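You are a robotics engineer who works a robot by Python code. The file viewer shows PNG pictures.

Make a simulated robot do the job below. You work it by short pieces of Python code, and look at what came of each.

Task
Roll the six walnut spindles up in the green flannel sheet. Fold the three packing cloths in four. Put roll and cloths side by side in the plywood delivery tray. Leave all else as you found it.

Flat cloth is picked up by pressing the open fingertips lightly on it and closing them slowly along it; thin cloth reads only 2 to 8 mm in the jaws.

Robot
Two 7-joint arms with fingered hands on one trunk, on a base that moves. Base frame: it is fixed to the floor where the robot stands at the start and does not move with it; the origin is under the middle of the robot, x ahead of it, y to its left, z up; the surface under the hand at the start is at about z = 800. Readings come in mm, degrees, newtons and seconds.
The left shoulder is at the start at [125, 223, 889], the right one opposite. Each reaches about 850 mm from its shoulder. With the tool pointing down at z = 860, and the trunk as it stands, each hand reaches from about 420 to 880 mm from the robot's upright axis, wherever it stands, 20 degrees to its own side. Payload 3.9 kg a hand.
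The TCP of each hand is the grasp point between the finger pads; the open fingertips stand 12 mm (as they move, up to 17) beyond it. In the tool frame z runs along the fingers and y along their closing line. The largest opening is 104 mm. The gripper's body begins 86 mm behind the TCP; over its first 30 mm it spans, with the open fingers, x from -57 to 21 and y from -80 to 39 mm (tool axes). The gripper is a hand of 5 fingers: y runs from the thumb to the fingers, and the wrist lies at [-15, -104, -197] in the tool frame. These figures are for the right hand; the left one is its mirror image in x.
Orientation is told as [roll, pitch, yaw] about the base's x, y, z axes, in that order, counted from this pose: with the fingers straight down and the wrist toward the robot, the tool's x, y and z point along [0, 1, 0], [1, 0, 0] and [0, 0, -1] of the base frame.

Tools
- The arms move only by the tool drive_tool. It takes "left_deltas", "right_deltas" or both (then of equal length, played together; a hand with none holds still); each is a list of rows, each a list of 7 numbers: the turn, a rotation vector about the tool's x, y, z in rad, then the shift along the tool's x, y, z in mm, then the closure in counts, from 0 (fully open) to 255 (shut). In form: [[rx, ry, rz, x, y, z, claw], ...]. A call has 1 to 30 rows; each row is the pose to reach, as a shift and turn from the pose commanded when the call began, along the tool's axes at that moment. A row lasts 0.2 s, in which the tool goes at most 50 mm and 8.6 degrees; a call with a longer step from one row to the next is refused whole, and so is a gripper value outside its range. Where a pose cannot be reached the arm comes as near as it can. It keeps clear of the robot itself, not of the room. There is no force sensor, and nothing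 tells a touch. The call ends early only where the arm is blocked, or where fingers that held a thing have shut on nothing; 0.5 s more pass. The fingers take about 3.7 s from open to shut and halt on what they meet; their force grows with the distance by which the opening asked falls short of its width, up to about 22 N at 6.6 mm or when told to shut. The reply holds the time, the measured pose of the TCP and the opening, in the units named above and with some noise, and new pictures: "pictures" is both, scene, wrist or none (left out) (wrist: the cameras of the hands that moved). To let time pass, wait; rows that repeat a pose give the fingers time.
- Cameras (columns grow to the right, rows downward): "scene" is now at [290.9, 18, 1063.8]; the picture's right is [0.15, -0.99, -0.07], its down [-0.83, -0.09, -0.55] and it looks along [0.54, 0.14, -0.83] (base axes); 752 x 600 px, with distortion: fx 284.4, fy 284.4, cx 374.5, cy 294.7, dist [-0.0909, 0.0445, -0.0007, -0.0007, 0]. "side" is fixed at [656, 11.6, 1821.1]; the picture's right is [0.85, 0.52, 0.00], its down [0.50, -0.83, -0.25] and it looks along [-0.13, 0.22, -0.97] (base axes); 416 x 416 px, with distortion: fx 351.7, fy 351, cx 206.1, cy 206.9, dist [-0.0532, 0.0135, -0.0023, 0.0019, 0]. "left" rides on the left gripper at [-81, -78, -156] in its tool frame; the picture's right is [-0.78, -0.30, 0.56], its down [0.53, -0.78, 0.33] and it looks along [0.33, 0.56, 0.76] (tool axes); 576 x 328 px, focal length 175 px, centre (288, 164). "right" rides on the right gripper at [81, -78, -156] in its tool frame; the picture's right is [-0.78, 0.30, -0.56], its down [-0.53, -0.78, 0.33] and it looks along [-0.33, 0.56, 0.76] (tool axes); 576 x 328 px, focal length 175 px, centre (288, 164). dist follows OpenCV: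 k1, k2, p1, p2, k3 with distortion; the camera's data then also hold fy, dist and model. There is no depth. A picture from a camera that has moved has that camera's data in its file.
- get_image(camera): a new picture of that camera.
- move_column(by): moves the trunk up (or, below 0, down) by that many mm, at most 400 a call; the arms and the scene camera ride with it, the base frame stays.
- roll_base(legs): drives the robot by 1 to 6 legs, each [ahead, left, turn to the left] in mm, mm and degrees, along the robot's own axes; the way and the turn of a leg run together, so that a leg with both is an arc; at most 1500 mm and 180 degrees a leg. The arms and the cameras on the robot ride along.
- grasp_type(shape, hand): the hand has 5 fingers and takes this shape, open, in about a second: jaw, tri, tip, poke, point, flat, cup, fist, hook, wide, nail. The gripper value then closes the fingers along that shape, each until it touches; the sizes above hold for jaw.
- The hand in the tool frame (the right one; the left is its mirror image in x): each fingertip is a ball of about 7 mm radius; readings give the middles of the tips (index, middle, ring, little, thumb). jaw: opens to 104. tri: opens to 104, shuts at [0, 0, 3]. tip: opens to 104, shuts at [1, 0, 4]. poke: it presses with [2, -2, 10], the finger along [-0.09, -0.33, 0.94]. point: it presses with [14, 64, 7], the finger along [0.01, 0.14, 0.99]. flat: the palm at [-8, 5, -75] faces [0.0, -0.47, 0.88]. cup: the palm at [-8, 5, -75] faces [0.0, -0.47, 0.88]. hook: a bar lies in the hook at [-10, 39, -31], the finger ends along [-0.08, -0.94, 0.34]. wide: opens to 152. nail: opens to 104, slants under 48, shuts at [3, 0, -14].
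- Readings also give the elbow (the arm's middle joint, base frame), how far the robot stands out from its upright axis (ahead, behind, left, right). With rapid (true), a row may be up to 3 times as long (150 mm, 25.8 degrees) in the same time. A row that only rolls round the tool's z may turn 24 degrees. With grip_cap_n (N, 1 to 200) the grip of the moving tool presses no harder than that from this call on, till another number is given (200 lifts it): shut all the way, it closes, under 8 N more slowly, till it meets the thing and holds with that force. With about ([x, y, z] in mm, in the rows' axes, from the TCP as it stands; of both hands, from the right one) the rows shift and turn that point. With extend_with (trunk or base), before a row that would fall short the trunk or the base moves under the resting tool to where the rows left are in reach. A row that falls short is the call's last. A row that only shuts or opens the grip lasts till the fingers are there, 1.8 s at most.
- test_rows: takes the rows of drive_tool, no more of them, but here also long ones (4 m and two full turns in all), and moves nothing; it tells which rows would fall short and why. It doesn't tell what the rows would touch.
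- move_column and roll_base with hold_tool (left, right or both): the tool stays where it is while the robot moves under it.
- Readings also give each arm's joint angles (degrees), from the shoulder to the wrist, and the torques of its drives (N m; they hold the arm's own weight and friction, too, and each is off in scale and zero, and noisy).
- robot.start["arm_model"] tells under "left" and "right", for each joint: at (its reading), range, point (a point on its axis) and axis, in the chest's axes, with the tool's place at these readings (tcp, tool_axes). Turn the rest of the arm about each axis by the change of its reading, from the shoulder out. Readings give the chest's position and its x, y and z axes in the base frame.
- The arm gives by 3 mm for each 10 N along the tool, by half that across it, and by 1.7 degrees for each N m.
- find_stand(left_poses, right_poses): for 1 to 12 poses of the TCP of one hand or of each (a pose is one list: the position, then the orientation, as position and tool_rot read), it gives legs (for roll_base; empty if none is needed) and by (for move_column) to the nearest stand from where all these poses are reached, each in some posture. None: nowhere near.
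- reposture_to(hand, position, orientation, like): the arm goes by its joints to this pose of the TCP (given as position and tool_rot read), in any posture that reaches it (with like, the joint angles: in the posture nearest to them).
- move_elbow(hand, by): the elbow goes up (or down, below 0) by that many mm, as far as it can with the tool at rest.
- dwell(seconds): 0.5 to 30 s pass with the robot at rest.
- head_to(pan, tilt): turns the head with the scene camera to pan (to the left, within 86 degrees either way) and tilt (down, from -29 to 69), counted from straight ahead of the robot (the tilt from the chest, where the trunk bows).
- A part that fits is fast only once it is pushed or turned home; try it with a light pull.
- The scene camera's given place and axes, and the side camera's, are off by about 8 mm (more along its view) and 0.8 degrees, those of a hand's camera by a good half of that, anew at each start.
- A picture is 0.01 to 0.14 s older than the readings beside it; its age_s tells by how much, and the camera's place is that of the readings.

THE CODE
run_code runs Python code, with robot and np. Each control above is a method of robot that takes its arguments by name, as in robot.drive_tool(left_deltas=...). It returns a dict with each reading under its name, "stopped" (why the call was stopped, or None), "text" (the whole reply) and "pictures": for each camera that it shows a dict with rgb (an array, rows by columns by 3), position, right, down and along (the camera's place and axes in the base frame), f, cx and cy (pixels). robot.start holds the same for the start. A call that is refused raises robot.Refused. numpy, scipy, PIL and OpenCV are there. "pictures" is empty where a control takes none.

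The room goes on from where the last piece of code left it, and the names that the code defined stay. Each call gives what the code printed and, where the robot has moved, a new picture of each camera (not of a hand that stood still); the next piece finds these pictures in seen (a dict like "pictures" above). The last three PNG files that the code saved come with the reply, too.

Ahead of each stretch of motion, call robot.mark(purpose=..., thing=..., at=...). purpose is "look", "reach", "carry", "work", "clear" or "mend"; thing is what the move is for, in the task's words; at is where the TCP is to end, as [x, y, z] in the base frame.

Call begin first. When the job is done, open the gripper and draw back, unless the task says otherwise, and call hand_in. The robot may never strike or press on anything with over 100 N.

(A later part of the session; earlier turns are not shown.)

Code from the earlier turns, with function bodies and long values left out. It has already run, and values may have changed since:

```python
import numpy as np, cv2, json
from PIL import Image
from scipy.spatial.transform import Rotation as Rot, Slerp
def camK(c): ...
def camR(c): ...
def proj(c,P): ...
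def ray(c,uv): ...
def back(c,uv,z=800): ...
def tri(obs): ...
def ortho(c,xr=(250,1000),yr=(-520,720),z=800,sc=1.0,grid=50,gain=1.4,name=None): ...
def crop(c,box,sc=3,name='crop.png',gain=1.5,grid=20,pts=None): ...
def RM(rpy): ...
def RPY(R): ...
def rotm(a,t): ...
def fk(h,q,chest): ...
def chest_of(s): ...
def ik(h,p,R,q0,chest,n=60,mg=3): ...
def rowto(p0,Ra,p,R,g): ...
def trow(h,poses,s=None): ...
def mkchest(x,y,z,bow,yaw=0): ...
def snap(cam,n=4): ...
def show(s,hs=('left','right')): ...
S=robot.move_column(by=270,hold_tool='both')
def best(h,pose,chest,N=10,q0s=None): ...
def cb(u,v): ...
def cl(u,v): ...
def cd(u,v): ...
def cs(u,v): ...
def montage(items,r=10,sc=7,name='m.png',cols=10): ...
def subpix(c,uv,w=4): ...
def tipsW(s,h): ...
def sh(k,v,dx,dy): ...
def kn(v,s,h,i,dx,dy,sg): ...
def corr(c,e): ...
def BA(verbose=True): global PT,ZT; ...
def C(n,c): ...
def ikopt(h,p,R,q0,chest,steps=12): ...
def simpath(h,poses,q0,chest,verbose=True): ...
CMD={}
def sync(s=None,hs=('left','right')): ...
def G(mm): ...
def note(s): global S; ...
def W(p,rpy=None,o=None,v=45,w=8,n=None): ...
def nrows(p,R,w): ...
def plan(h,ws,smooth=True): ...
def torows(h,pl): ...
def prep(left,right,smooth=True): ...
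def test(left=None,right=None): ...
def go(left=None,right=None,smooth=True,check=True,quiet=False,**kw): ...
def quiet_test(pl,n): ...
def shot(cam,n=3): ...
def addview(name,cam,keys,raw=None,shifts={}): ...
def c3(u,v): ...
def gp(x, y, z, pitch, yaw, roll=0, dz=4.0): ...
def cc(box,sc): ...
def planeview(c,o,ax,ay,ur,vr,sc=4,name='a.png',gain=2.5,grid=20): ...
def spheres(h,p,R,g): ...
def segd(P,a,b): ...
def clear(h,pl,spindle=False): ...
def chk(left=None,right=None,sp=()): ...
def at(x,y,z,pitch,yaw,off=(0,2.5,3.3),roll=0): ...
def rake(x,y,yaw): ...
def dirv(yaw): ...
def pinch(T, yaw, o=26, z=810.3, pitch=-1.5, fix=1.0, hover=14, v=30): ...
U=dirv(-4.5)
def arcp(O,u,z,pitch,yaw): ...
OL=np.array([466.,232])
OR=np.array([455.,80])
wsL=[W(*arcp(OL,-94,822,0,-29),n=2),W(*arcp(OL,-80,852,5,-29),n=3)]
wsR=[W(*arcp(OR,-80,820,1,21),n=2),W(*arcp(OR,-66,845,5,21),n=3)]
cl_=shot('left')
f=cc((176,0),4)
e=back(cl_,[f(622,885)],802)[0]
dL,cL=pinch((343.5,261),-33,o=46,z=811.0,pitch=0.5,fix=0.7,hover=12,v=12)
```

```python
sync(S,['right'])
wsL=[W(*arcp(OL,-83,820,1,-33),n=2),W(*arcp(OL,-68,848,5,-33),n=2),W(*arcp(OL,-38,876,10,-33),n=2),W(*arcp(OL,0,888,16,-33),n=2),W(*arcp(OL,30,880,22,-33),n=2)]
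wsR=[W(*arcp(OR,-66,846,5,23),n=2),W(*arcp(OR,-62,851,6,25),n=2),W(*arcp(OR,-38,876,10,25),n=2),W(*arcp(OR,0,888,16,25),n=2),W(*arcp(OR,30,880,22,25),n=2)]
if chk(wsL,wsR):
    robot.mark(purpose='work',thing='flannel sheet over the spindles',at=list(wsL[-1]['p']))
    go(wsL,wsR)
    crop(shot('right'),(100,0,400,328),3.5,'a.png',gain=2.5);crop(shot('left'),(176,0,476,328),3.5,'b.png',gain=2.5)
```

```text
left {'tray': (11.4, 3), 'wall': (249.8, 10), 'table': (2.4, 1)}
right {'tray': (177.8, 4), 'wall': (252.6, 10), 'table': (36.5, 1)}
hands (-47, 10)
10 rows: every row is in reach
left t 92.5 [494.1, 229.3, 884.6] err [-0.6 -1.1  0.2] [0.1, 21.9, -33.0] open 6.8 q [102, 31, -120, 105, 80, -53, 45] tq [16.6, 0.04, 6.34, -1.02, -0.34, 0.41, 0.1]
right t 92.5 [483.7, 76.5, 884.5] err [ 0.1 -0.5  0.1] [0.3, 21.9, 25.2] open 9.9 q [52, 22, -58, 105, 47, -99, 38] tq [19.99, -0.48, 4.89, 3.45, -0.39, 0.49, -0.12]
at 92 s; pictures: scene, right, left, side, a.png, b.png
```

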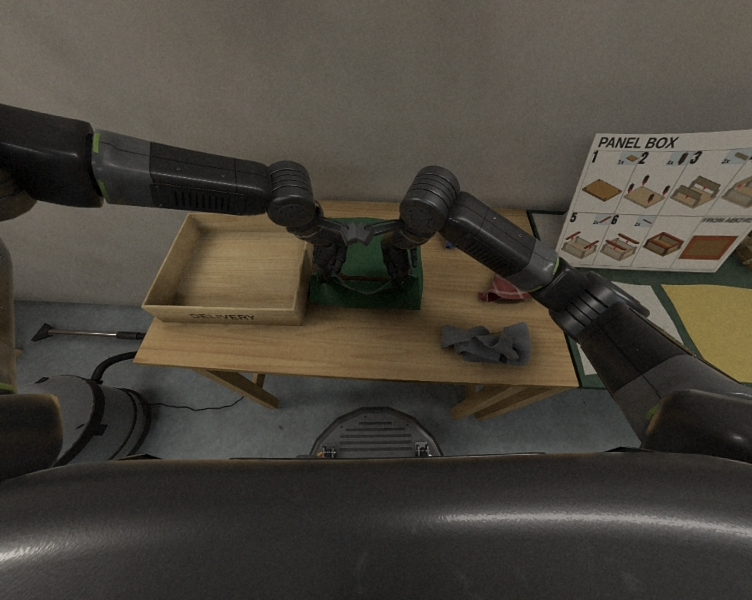

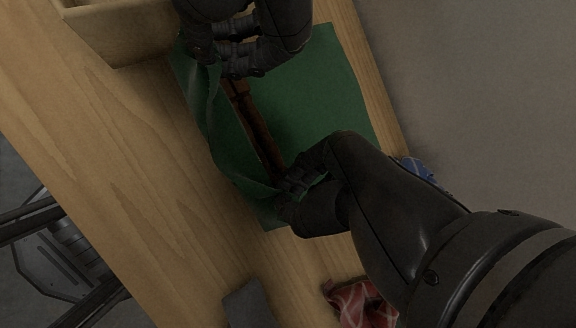

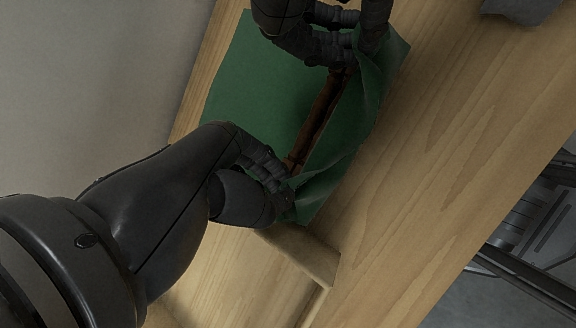

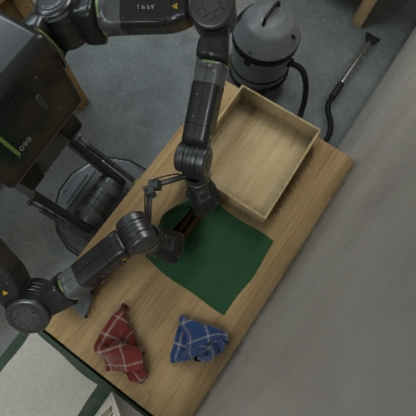

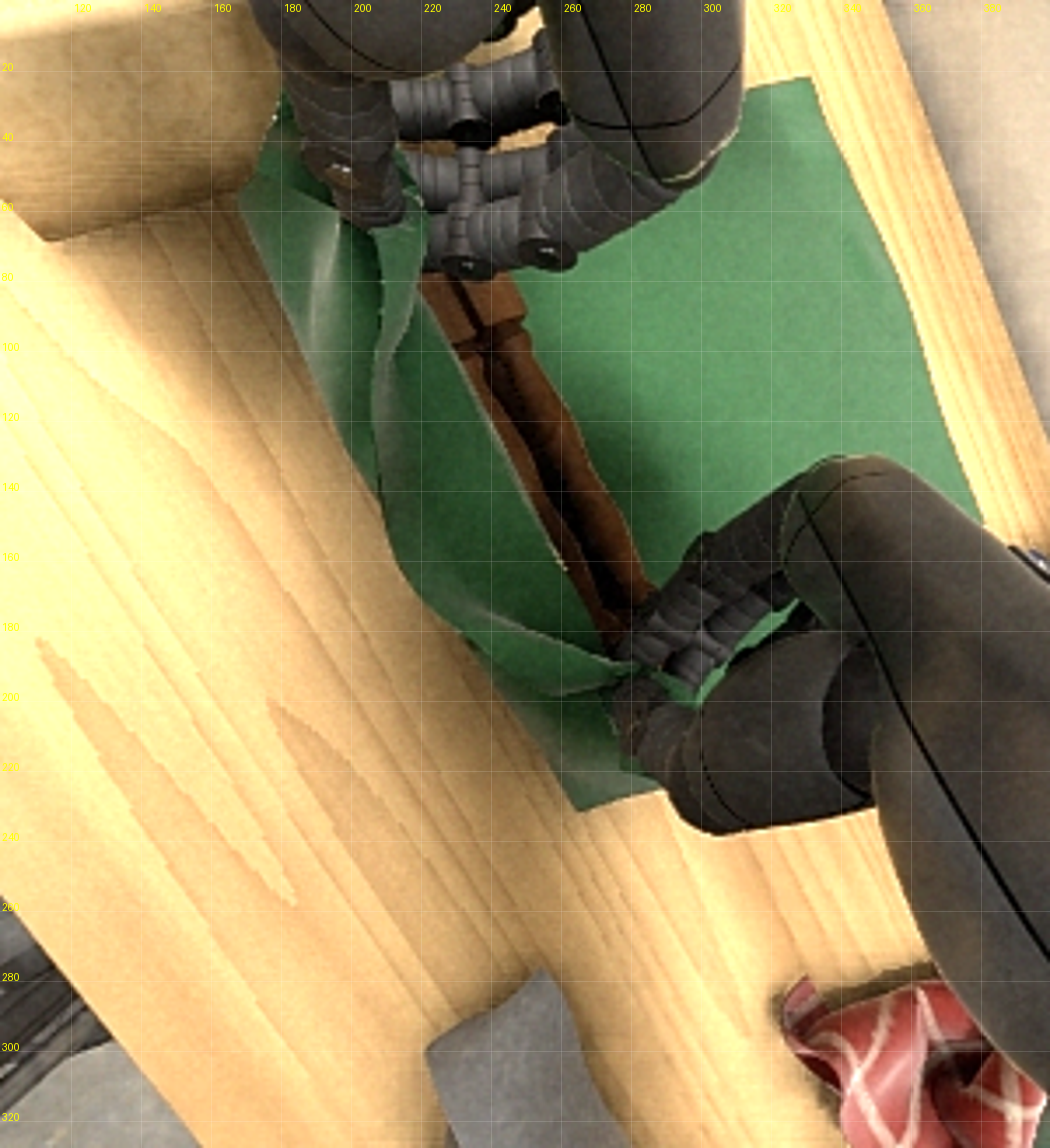

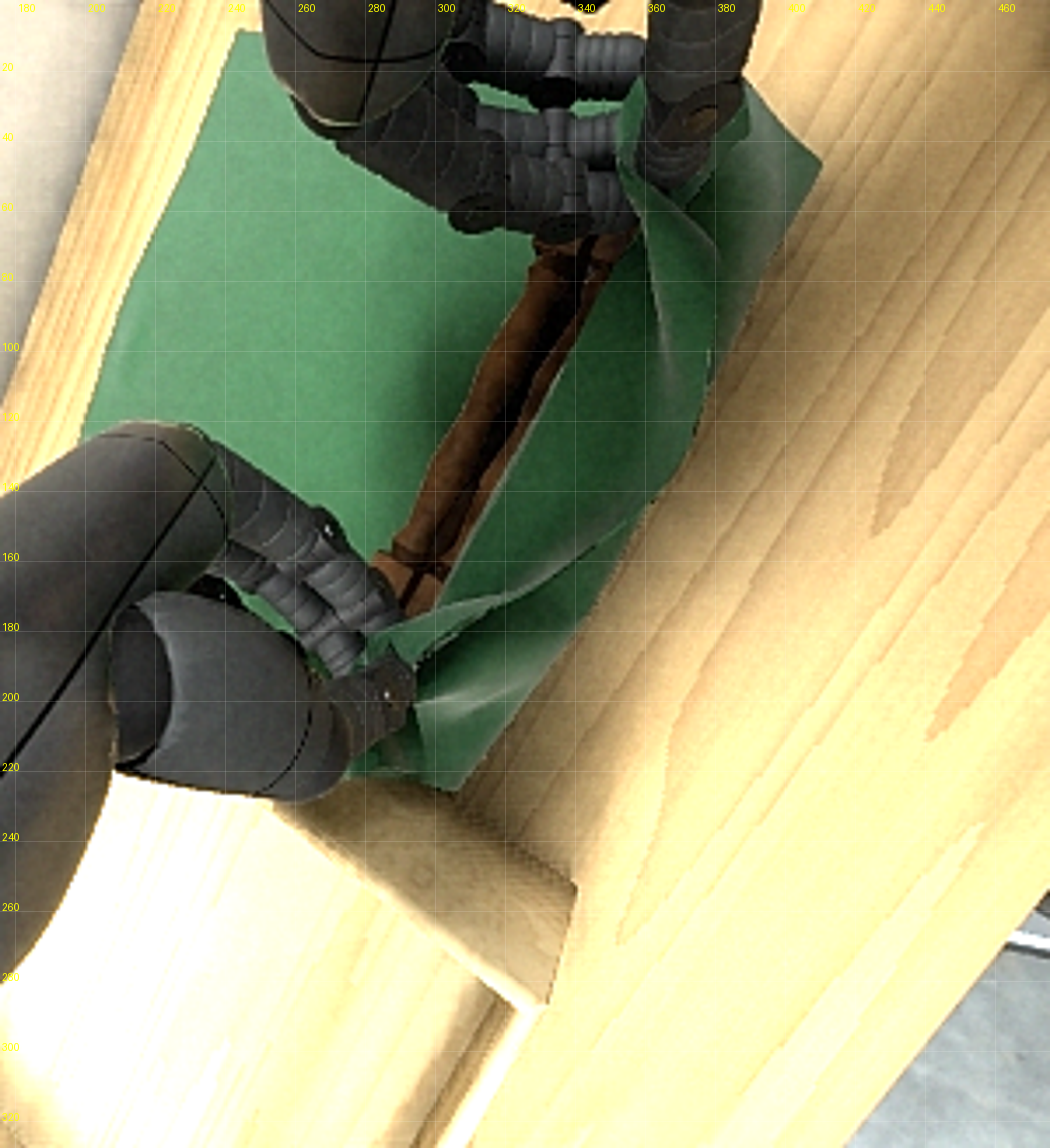

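```python
def chk(left=None,right=None,sp=(),lim=dict(tray=2,wall=2),hl=-12,skip=0):
    pl,n=prep(left,right);ok=True
    for h in pl:
        m=clear(h,pl[h],h in sp);print(h,m);ok&=all(m[k][0]>=v for k,v in lim.items())
    full={h:pl.get(h,[CMD[h]]*n) for h in('left','right')};ds=[]
    for i in range(n):
        a,ra=spheres('left',*full['left'][i]);b,rb=spheres('right',*full['right'][i])
        ds.append(round(float((np.linalg.norm(a[:,None]-b[None],axis=2)-ra[:,None]-rb[None]).min())))
    print('hands',min(ds[skip:]),ds if min(ds)<hl else '');ok&=min(ds[skip:])>=hl
    r=test(left,right)
    if not ok:print('CLEARANCE FAILS')
    return r and ok
def lean(roll,pitch,yaw):
    # lean about the base x axis after pitch and yaw
    return Rot.from_euler('x',roll,degrees=True).as_matrix()@RM([0,pitch,yaw])
def arcq(O,u,z,R): 
    return np.array([O[0]+U[0]*u,O[1]+U[1]*u,z])-R@np.array([0,3,3.5]),R
for ro,ya in((14,30),(18,25),(20,20)):
    wsL=[W(*arcq(OL,38,876,lean(-ro,24,-ya-4)),n=3),W(*arcq(OL,56,864,lean(-ro,32,-ya-4)),n=2),W(*arcq(OL,68,846,lean(-ro,40,-ya-4)),n=2)]
    wsR=[W(*arcq(OR,38,876,lean(ro,24,ya-4)),n=3),W(*arcq(OR,56,864,lean(ro,32,ya-4)),n=2),W(*arcq(OR,68,846,lean(ro,40,ya-4)),n=2)]
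    chk(wsL,wsR,skip=2)
```

```text
left {'tray': (18.6, 3), 'wall': (192.4, 7), 'table': (33.3, 7)}
right {'tray': (175.5, 7), 'wall': (188.6, 7), 'table': (32.6, 7)}
hands -7 [-16, 16, 48, 35, 21, 7, -7]
7 rows: every row is in reach
left {'tray': (15.3, 3), 'wall': (192.5, 7), 'table': (31.4, 7)}
right {'tray': (183.5, 1), 'wall': (187.1, 7), 'table': (30.7, 7)}
hands 22 
7 rows: every row is in reach
left {'tray': (12.8, 3), 'wall': (192.5, 7), 'table': (30.2, 7)}
right {'tray': (184.7, 1), 'wall': (186.4, 7), 'table': (29.5, 7)}
hands 38 
7 rows: every row is in reach
at 92 s; pictures: scene, side
```

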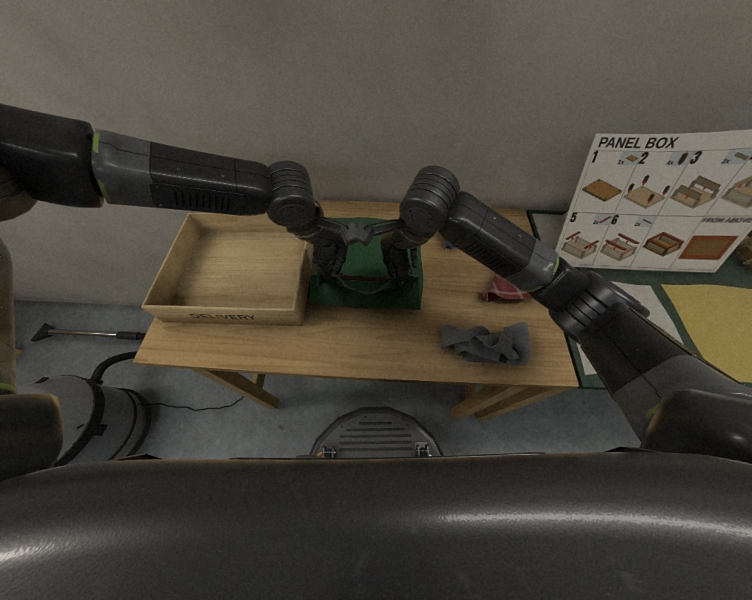

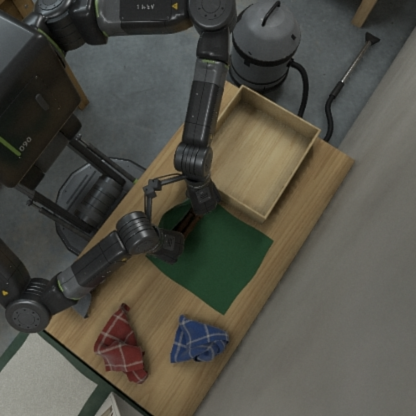

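```python
ro,ya=18,23
wsL=[W(*arcq(OL,38,876,lean(-ro,24,-ya-4)),n=3),W(*arcq(OL,56,864,lean(-ro,32,-ya-4)),n=2),W(*arcq(OL,67,847,lean(-ro,40,-ya-4)),n=2)]
wsR=[W(*arcq(OR,38,876,lean(ro,24,ya-4)),n=3),W(*arcq(OR,56,864,lean(ro,32,ya-4)),n=2),W(*arcq(OR,67,847,lean(ro,40,ya-4)),n=2)]
if chk(wsL,wsR,skip=2):
    robot.mark(purpose='work',thing='flannel sheet over the spindles',at=list(wsL[-1]['p']))
    go(wsL,wsR)
    crop(shot('right'),(100,0,400,328),3.5,'a.png',gain=2.5);crop(shot('left'),(176,0,476,328),3.5,'b.png',gain=2.5)
    crop(shot('scene'),(290,220,450,330),7,'c.png',gain=2.5)
```

```text
left {'tray': (14.3, 3), 'wall': (193.3, 7), 'table': (32.2, 7)}
right {'tray': (183.8, 1), 'wall': (187.9, 7), 'table': (31.5, 7)}
hands 22 
7 rows: every row is in reach
left t 95.3 [532.4, 227.0, 851.7] err [-0.4 -1.2  0.3] [-18.5, 30.2, -37.6] open 3.2 q [90, 28, -113, 79, 108, -56, 16] tq [18.6, 0.55, 6.47, -1.09, 0.2, 0.33, 0.02]
right t 95.3 [522.1, 72.9, 851.2] err [ 0.4 -0.4 -0.2] [20.2, 32.1, 30.9] open 6.7 q [52, 19, -51, 80, 63, -92, 26] tq [22.61, 0.15, 4.71, 5.03, 0.14, 0.41, -0.12]
at 95 s; pictures: scene, right, left, side, a.png, b.png, c.png
```

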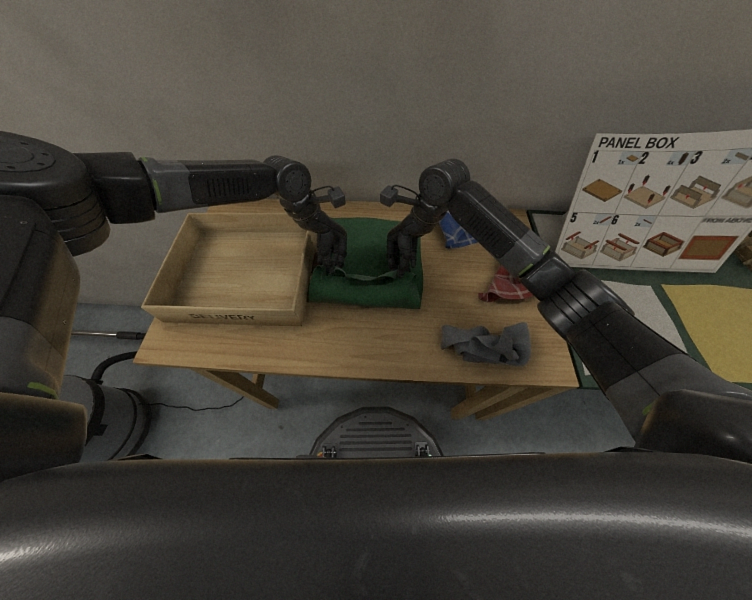

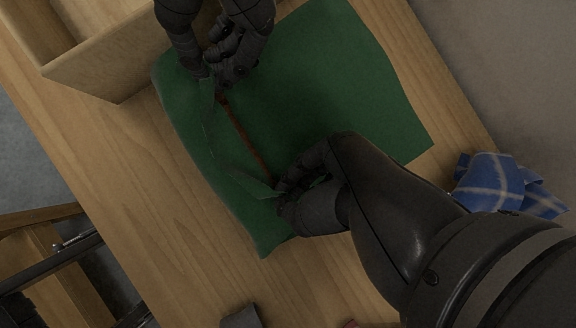

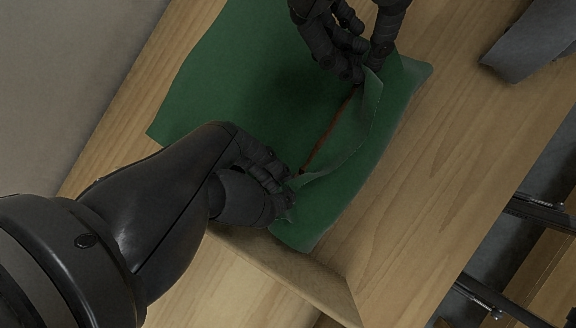

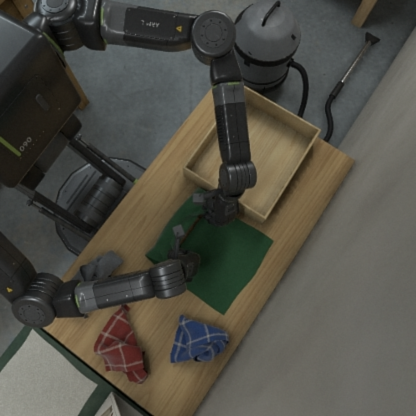

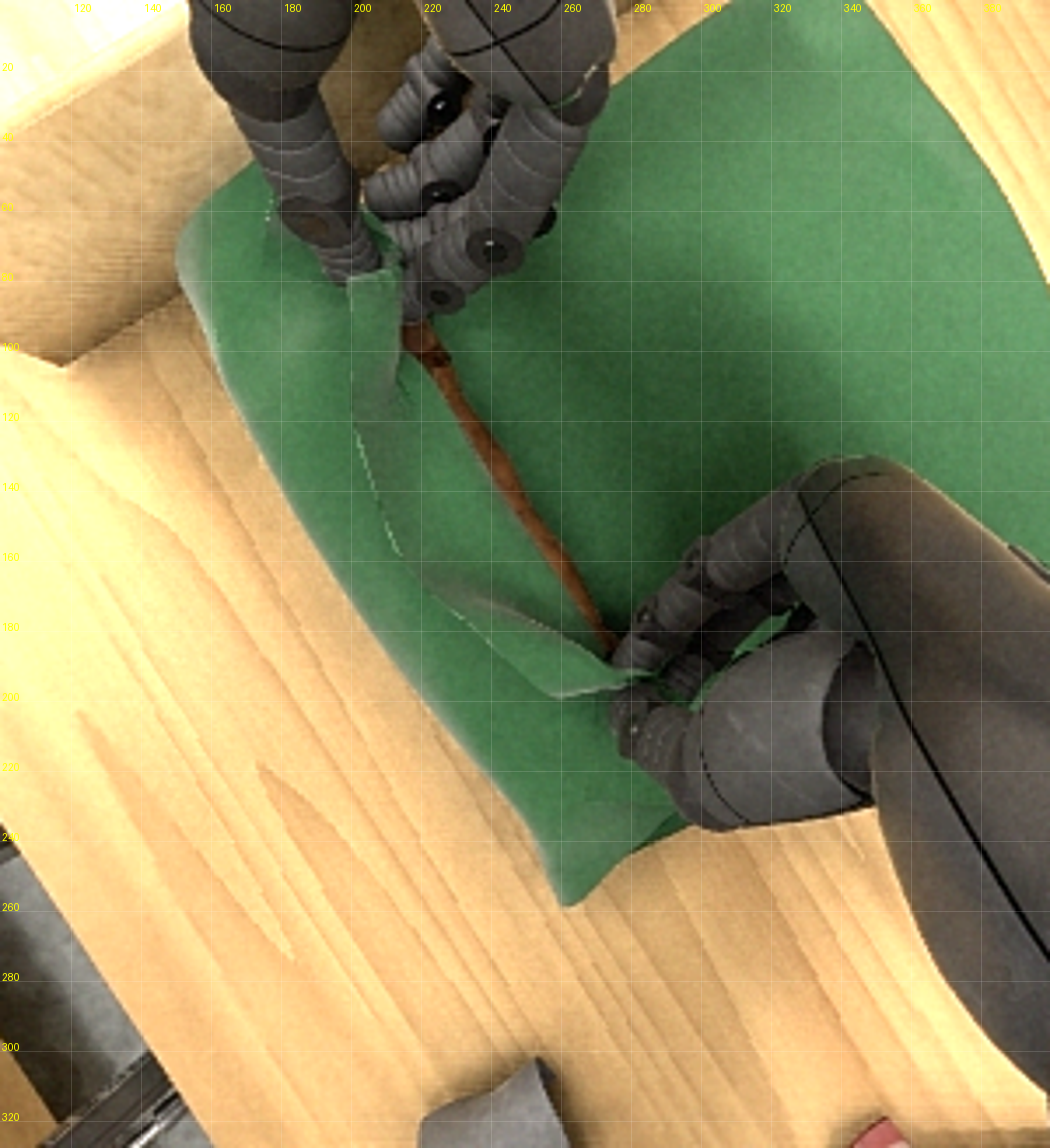

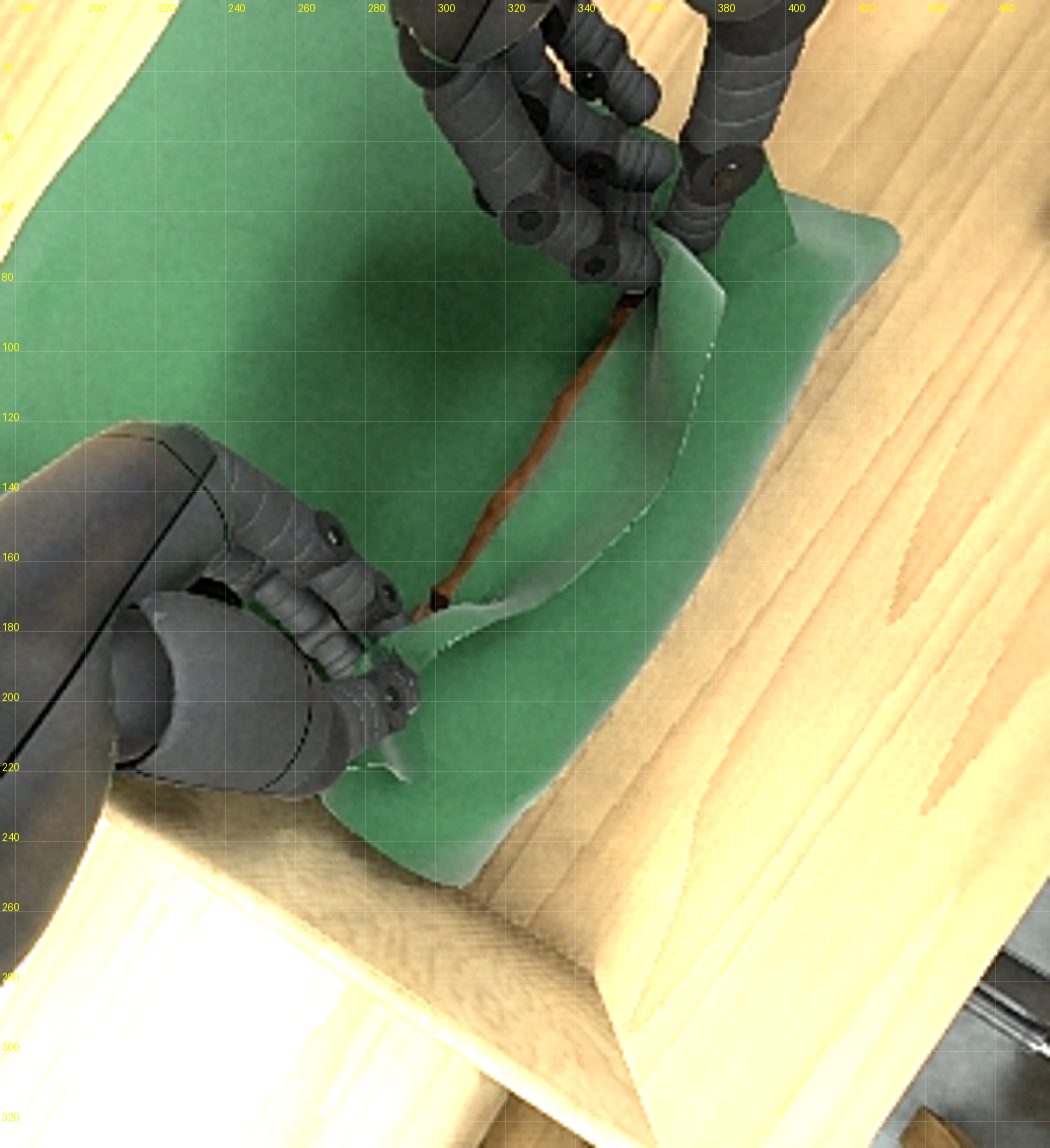

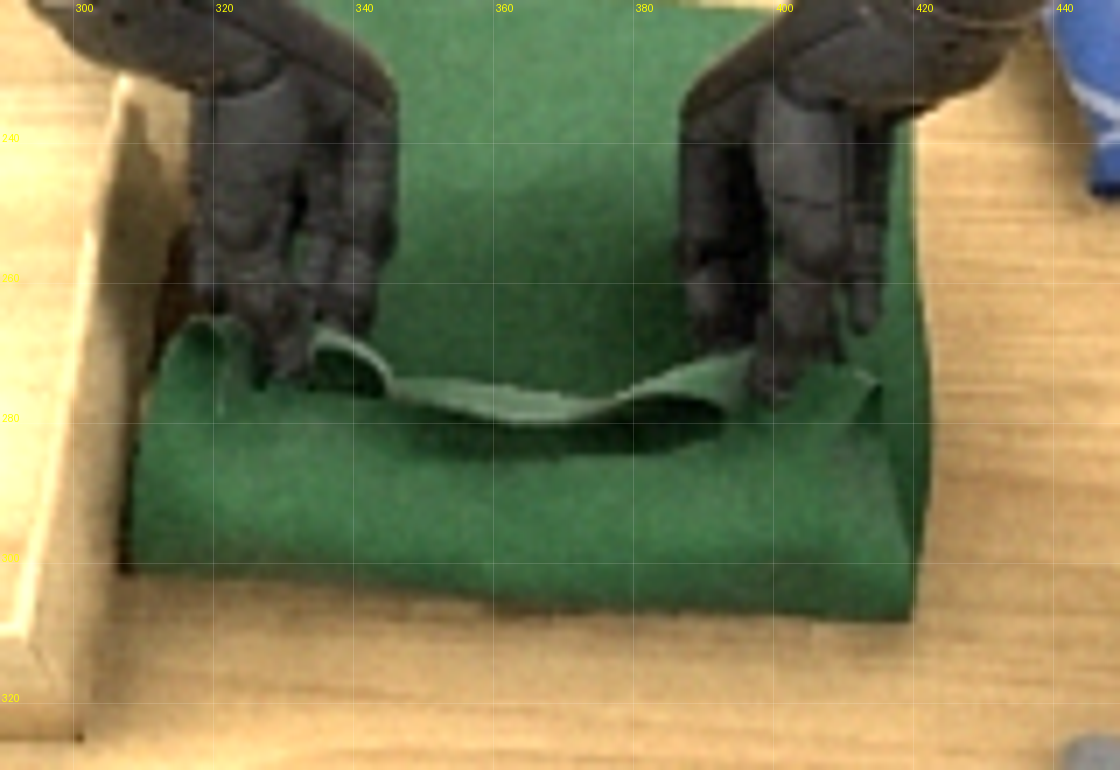

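```python
RL,RR=CMD['left'][1],CMD['right'][1]
wsL=[W(CMD['left'][0]+RL[:,1]*5+U*2,o=12,n=2),W(CMD['left'][0]+RL[:,1]*12+U*26+[0,4,-6],o=26,n=4),W([630,215,870],lean(-10,15,-25),o=46,v=25)]
wsR=[W(CMD['right'][0]+RR[:,1]*5+U*2,o=12,n=2),W(CMD['right'][0]+RR[:,1]*12+U*26+[0,-4,-6],o=26,n=4),W([620,45,870],lean(10,15,17),o=46,v=25)]
if chk(wsL,wsR):
    robot.mark(purpose='work',thing='flannel sheet over the spindles',at=list(wsL[-1]['p']))
    go(wsL,wsR)
    crop(shot('right'),(0,0,400,328),3.2,'a.png',gain=2.5);crop(shot('left'),(176,0,576,328),3.2,'b.png',gain=2.5)
    crop(shot('scene'),(290,200,450,330),7,'c.png',gain=2.5)
```

```text
left {'tray': (19.9, 1), 'wall': (119.3, 10), 'table': (13.6, 6)}
right {'tray': (181.2, 6), 'wall': (119.9, 10), 'table': (12.2, 6)}
hands 17 
10 rows: every row is in reach
left t 97.9 [630.6, 213.2, 870.6] err [ 0.6 -1.8  0.6] [-9.0, 10.8, -27.1] open 44.5 q [94, 26, -116, 77, 94, -39, 28] tq [18.89, -0.06, 6.63, -1.51, -0.09, 0.59, -0.01]
right t 97.9 [620.1, 43.8, 870.2] err [ 0.1 -1.2  0.2] [9.9, 11.7, 19.3] open 44.1 q [54, 23, -51, 81, 50, -77, 27] tq [24.59, 0.83, 5.31, 4.85, -0.17, 0.77, -0.07]
at 98 s; pictures: scene, right, left, side, a.png, b.png, c.png
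```

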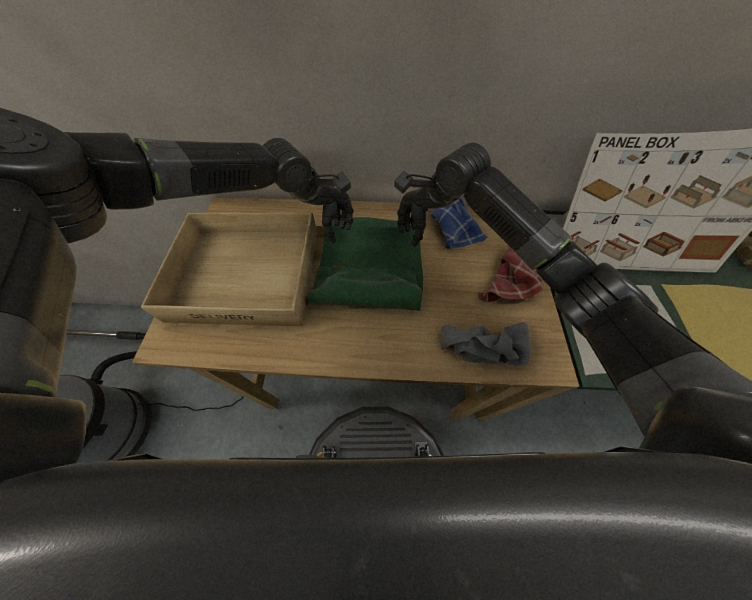

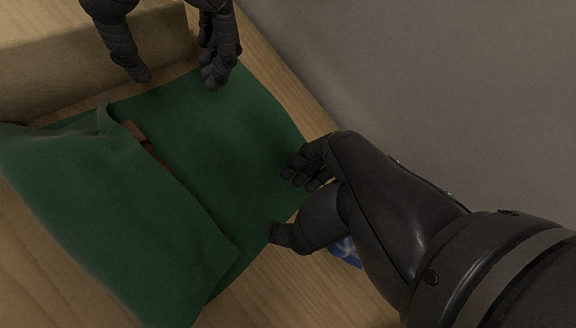

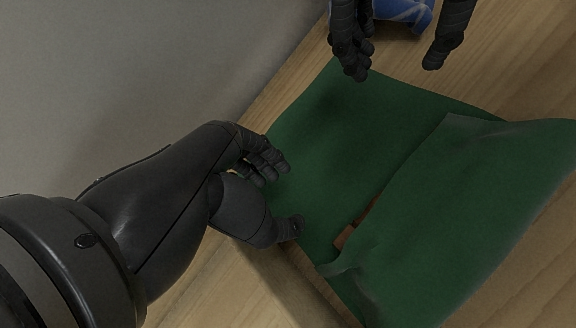

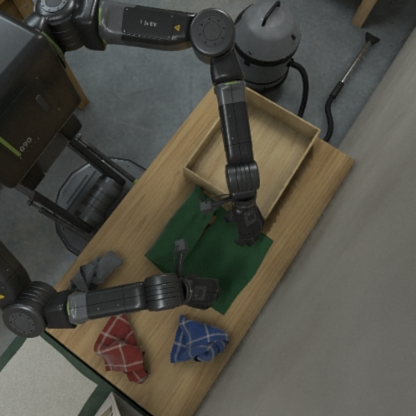

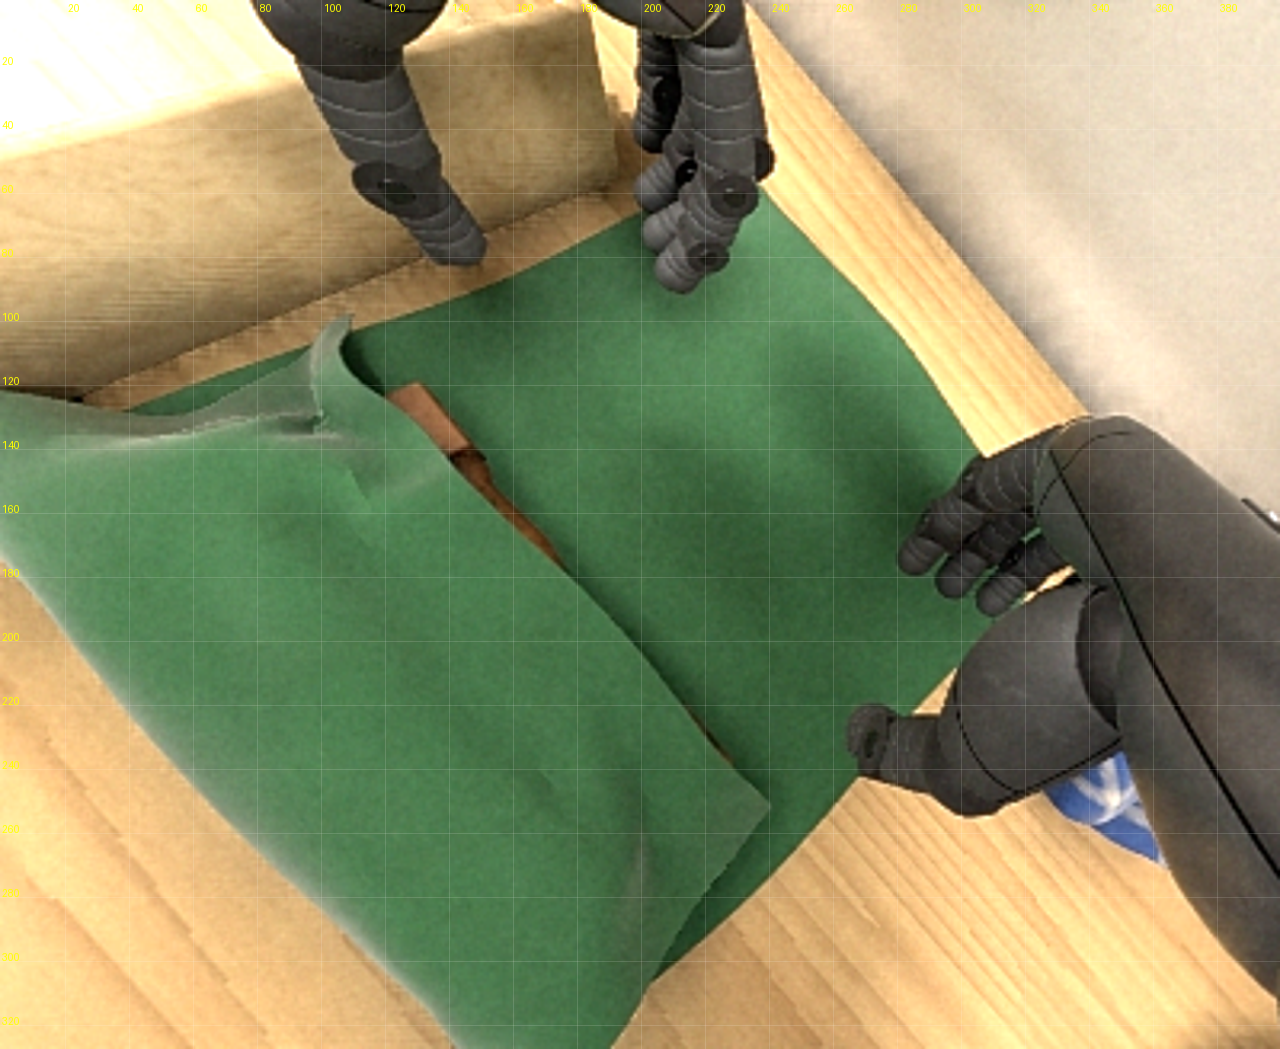

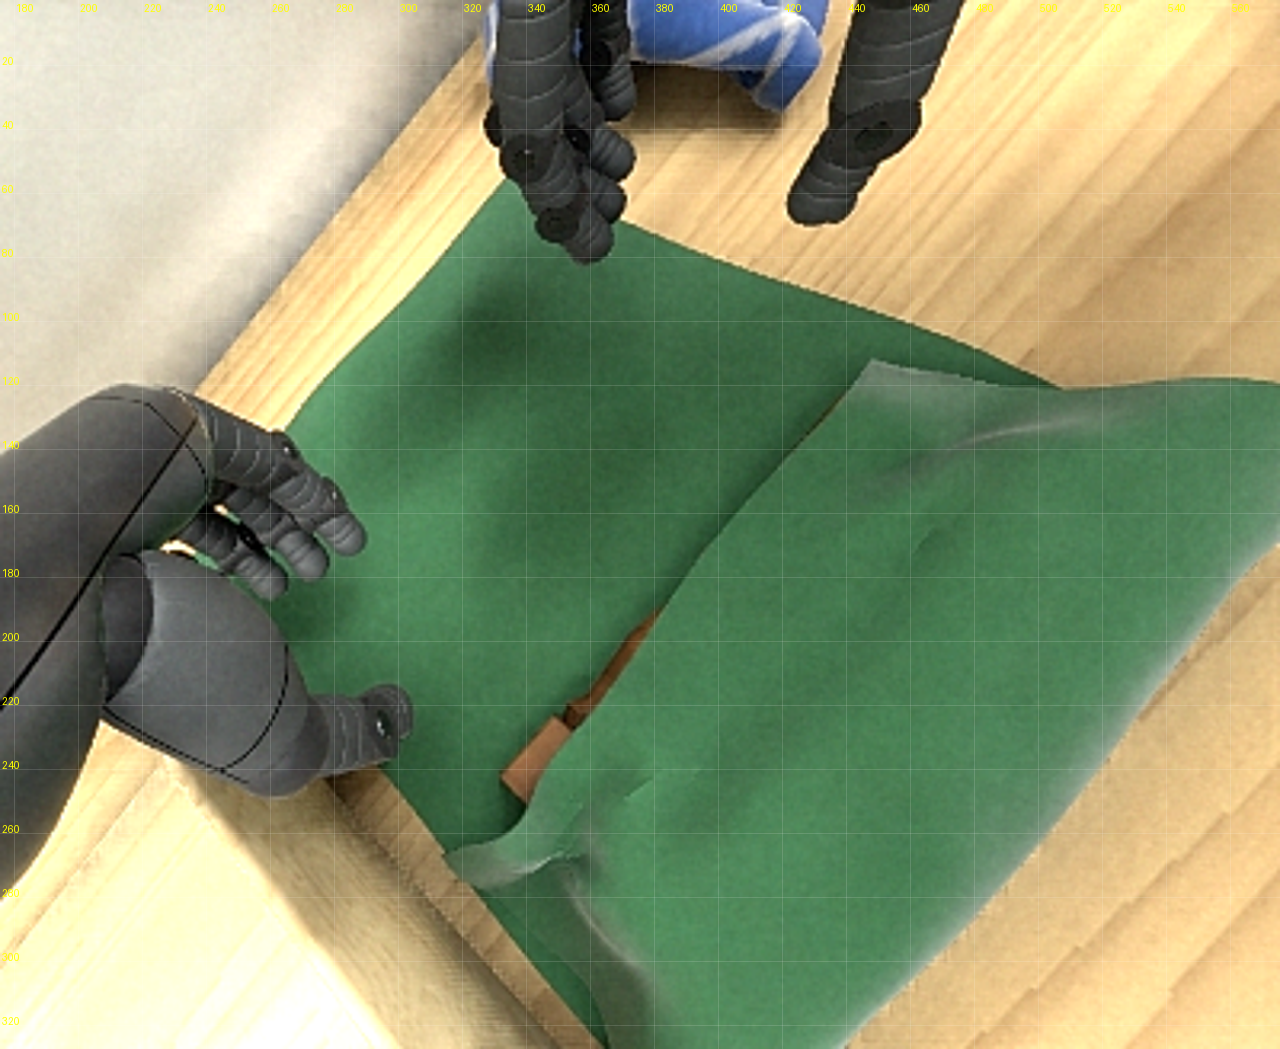

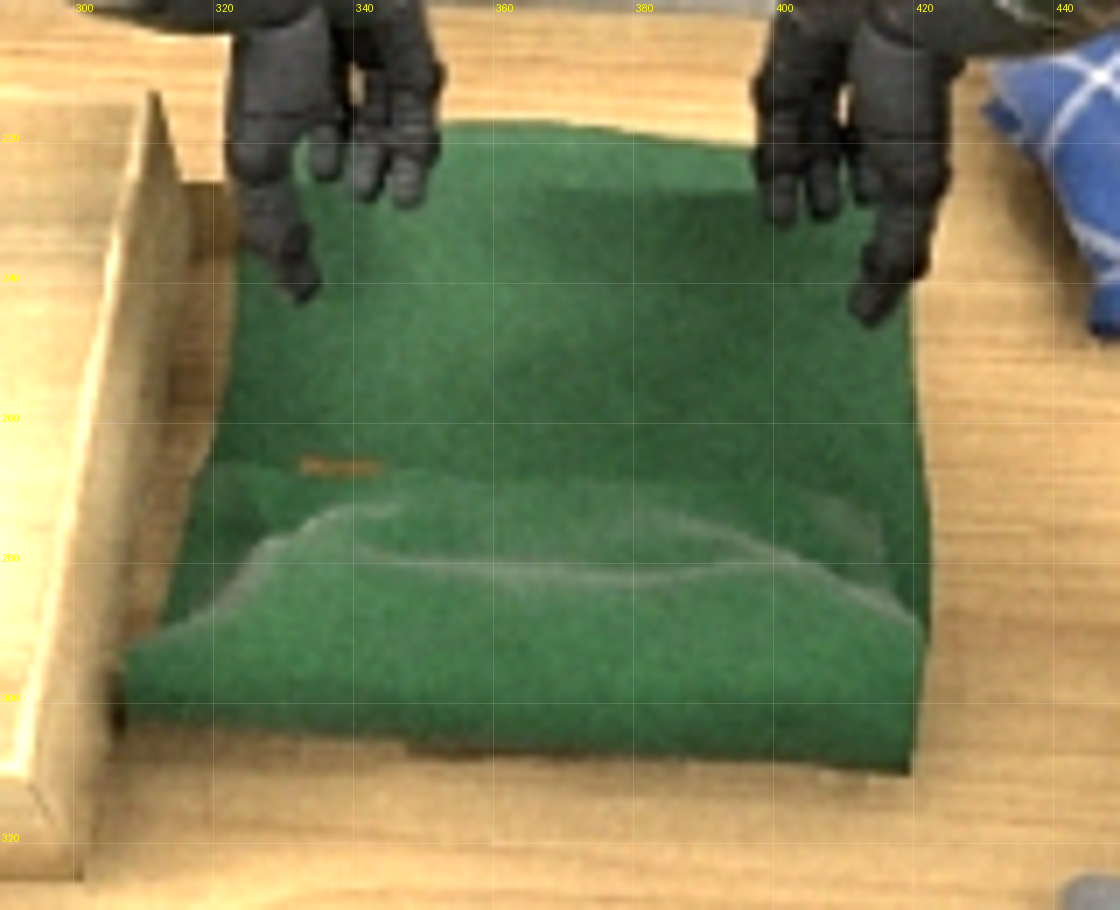

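```python
cr=shot('right',4);cl_=shot('left',4);cs_=shot('scene',4);cd_=shot('side',4)
fr=cc((0,0),3.2);fl=cc((176,0),3.2)
print('block far-left',tri([(cr,fr(420,383)),(cl_,fl(502,773))]))
print('block far-right',tri([(cr,fr(471,447)),(cl_,fl(555,716))]))
print('flap R corner',tri([(cr,fr(771,805)),(cl_,fl(873,359))]))
print('flap L corner',tri([(cr,fr(352,314)),(cl_,fl(444,854))]))
ims=[ortho(c,xr=(420,780),yr=(-20,310),z=z,sc=2,name=None,grid=20,gain=2) for c,z in((cr,820),(cl_,820),(cs_,802),(cd_,820))]
M=Image.new('RGB',(ims[0].width*2,ims[0].height*2))
for i,I in enumerate(ims):M.paste(I,(I.width*(i%2),I.height*(i//2)))
M.save('a.png')
```

```text
block far-left (array([569.64123382, 228.89526919, 815.40392658]), [0.8, 0.8])
block far-right (array([566.68904147, 200.86813893, 812.95985643]), [0.9, 0.9])
flap R corner (array([552.21545963,  27.05458387, 804.06885727]), [1.2, 1.2])
flap L corner (array([569.62701224, 267.42079726, 808.9262167 ]), [0.5, 0.5])
at 98 s; pictures: a.png
```

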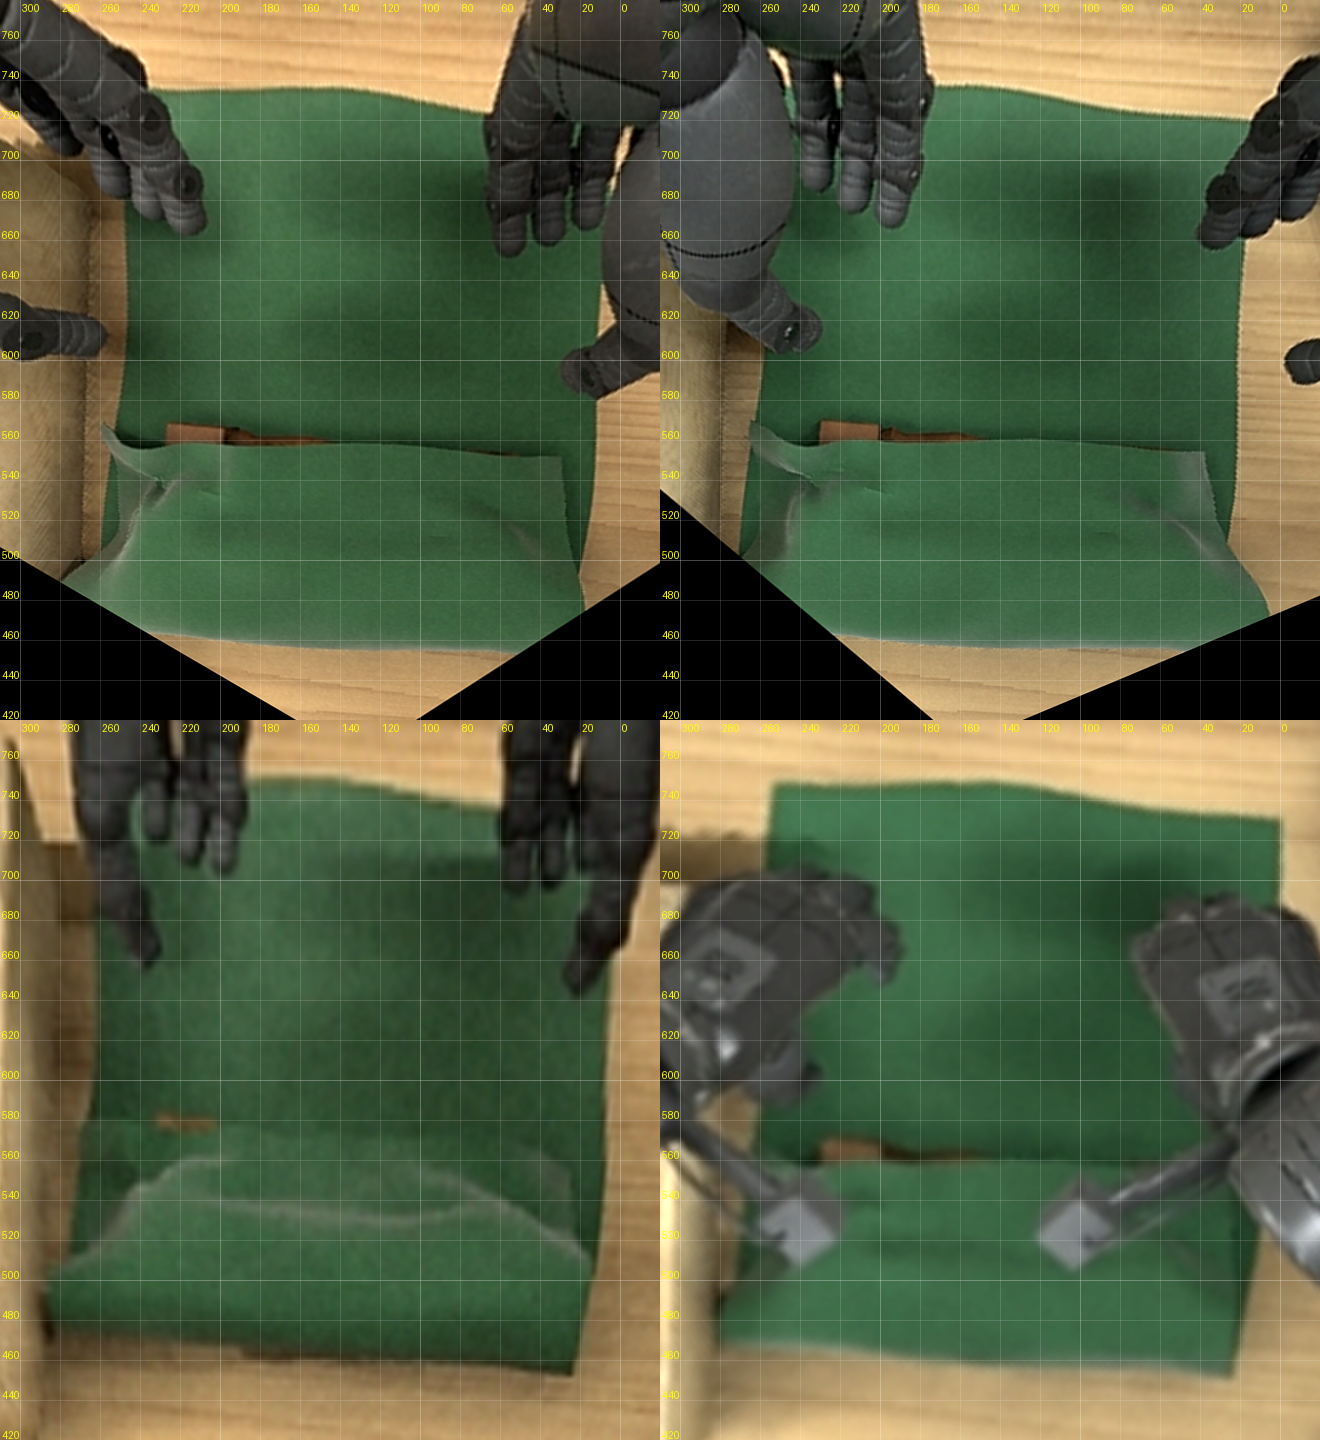

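```python
def gmask(c):
    r=c['rgb'].astype(float);return (r[...,1]>r[...,0]*1.25)&(r[...,1]>r[...,2]*1.1)
def edge_x(c,y,x0,x1,z=801.3):
    xs=np.arange(x0,x1,.5);uv=proj(c,np.c_[xs,np.full_like(xs,y),np.full_like(xs,z)]).astype(np.float32)
    m=cv2.remap(gmask(c).astype(np.float32),uv[None,:,0],uv[None,:,1],cv2.INTER_LINEAR)[0]>.5
    return xs[m].max() if m.any() else None
for y in(220,200,140,80,55,40):print(y,[edge_x(c,y,700,790) for c in(cr,cl_,cs_,cd_)])
sync()
def pinchF(F,yaw,o=46,**k):
    d=dirv(yaw);return pinch(np.array(F)-d[:2]*(o+15),yaw,o=o,**k)
dL,cL=pinchF((744,207),-21,z=811.0,pitch=0.5,fix=0.3,hover=12,v=30);dR,cR=pinchF((731,55),13,z=811.0,pitch=0.5,fix=0.3,hover=12,v=30)
print(dL[1]['p'],dR[1]['p'],cL[-1]['p'],cR[-1]['p'])
chk(dL+cL,dR+cR)
```

```text
220 [np.float64(746.5), np.float64(773.0), np.float64(711.5), np.float64(748.0)]
200 [np.float64(747.0), None, np.float64(707.0), np.float64(746.5)]
140 [np.float64(747.0), np.float64(750.0), np.float64(745.0), np.float64(747.5)]
80 [np.float64(736.5), np.float64(738.0), np.float64(736.0), np.float64(737.5)]
55 [None, np.float64(735.5), None, np.float64(735.5)]
40 [None, np.float64(734.5), np.float64(717.0), np.float64(733.0)]
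[715.52579699 217.93022246 811.        ] [701.28171302  48.13899284 811.        ] [706.37670881 221.44222837 811.        ] [691.73288639  45.93447251 811.        ]
left {'tray': (29.9, 17), 'wall': (43.3, 4), 'table': (-0.9, 7)}
right {'tray': (171.0, 6), 'wall': (48.9, 6), 'table': (-0.9, 7)}
hands -11 
17 rows: every row is in reach
at 98 s; pictures: scene, side
```

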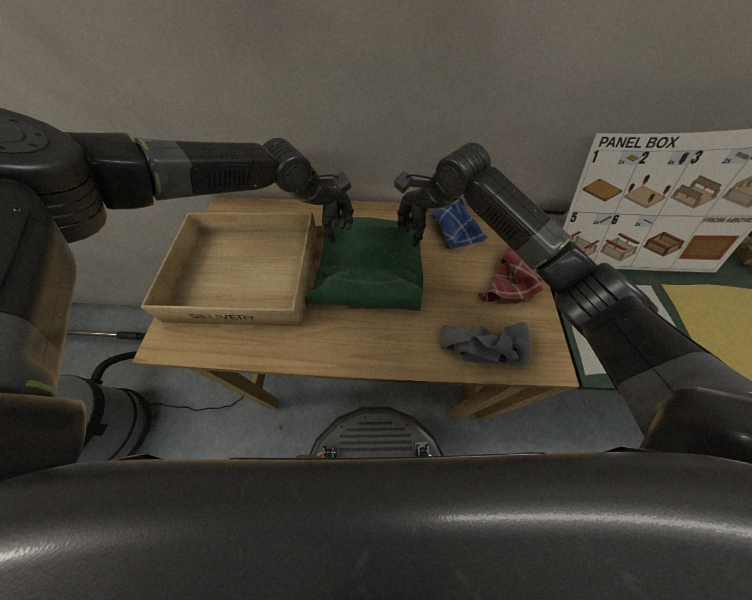

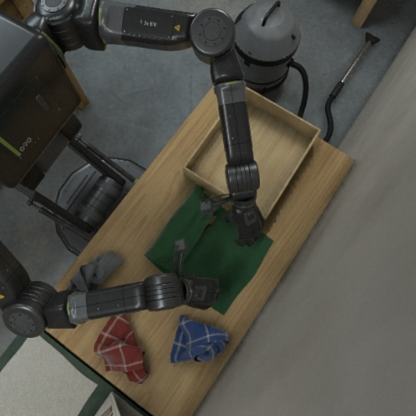

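```python
dL,cL=pinchF((741,206),-24,z=811.0,pitch=0.5,fix=0.3,hover=12,v=30);dR,cR=pinchF((729,57),16,z=811.0,pitch=0.5,fix=0.3,hover=12,v=30)
if chk(dL+cL,dR+cR):
    robot.mark(purpose='reach',thing='far edge of the flannel sheet',at=list(cL[-1]['p']))
    go(dL,dR,grip_cap_n=15);print(S['left_fingertips'],S['right_fingertips'])
    go(cL,cR,smooth=False);print(S['left_fingertips'],S['right_fingertips'])
    crop(shot('right'),(100,0,400,280),4,'a.png',gain=2.5);crop(shot('left'),(176,0,476,280),4,'b.png',gain=2.5)
```

```text
left {'tray': (29.7, 17), 'wall': (44.4, 6), 'table': (-0.9, 7)}
right {'tray': (175.4, 6), 'wall': (49.0, 4), 'table': (-0.9, 7)}
hands 0 
17 rows: every row is in reach
left t 99.6 [713.2, 218.6, 812.5] err [0.1 0.2 1.5] [-0.3, 0.1, -24.0] open 44.5 q [85, 17, -119, 58, 82, -26, 31] tq [18.36, -0.22, 4.9, -2.22, -0.12, 0.55, -0.03]
right t 99.6 [699.7, 49.1, 812.6] err [0.  0.5 1.6] [-0.1, 0.7, 16.2] open 44.8 q [54, 15, -55, 64, 34, -58, 24] tq [22.75, -0.18, 3.73, 3.54, -0.32, 0.51, -0.13]
[[-5.6, 30.2, 3.8], [11.0, 30.0, 3.7], [27.5, 30.5, 0.2], [43.1, 33.0, -11.5], [0.3, -30.8, 2.7]] [[5.5, 29.6, 3.6], [-10.4, 29.9, 4.0], [-27.3, 30.2, -0.3], [-42.1, 32.3, -12.6], [0.7, -31.2, 2.8]]
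left t 102.6 [704.3, 221.1, 813.1] err [ 0.1 -1.3  2.1] [-0.5, 0.1, -24.1] open 0.0 q [86, 18, -120, 62, 78, -26, 35] tq [17.42, 1.23, 3.29, -2.5, -0.26, -0.33, -0.12]
right t 102.6 [690.6, 47.1, 812.6] err [0.3 1.2 1.6] [0.0, 0.5, 15.8] open 0.0 q [53, 16, -55, 67, 33, -60, 26] tq [21.41, 1.05, 3.0, 2.56, -0.51, -0.44, -0.23]
[[-7.7, 3.3, 4.1], [11.5, 0.8, 4.9], [28.3, 0.2, -0.2], [43.5, 2.4, -12.3], [-0.3, -4.5, 4.4]] [[7.3, 3.9, 4.8], [-10.9, 1.3, 4.4], [-26.9, -0.8, 1.4], [-42.0, 2.2, -11.7], [0.2, -5.1, 4.4]]
at 103 s; pictures: scene, right, left, side, a.png, b.png
```

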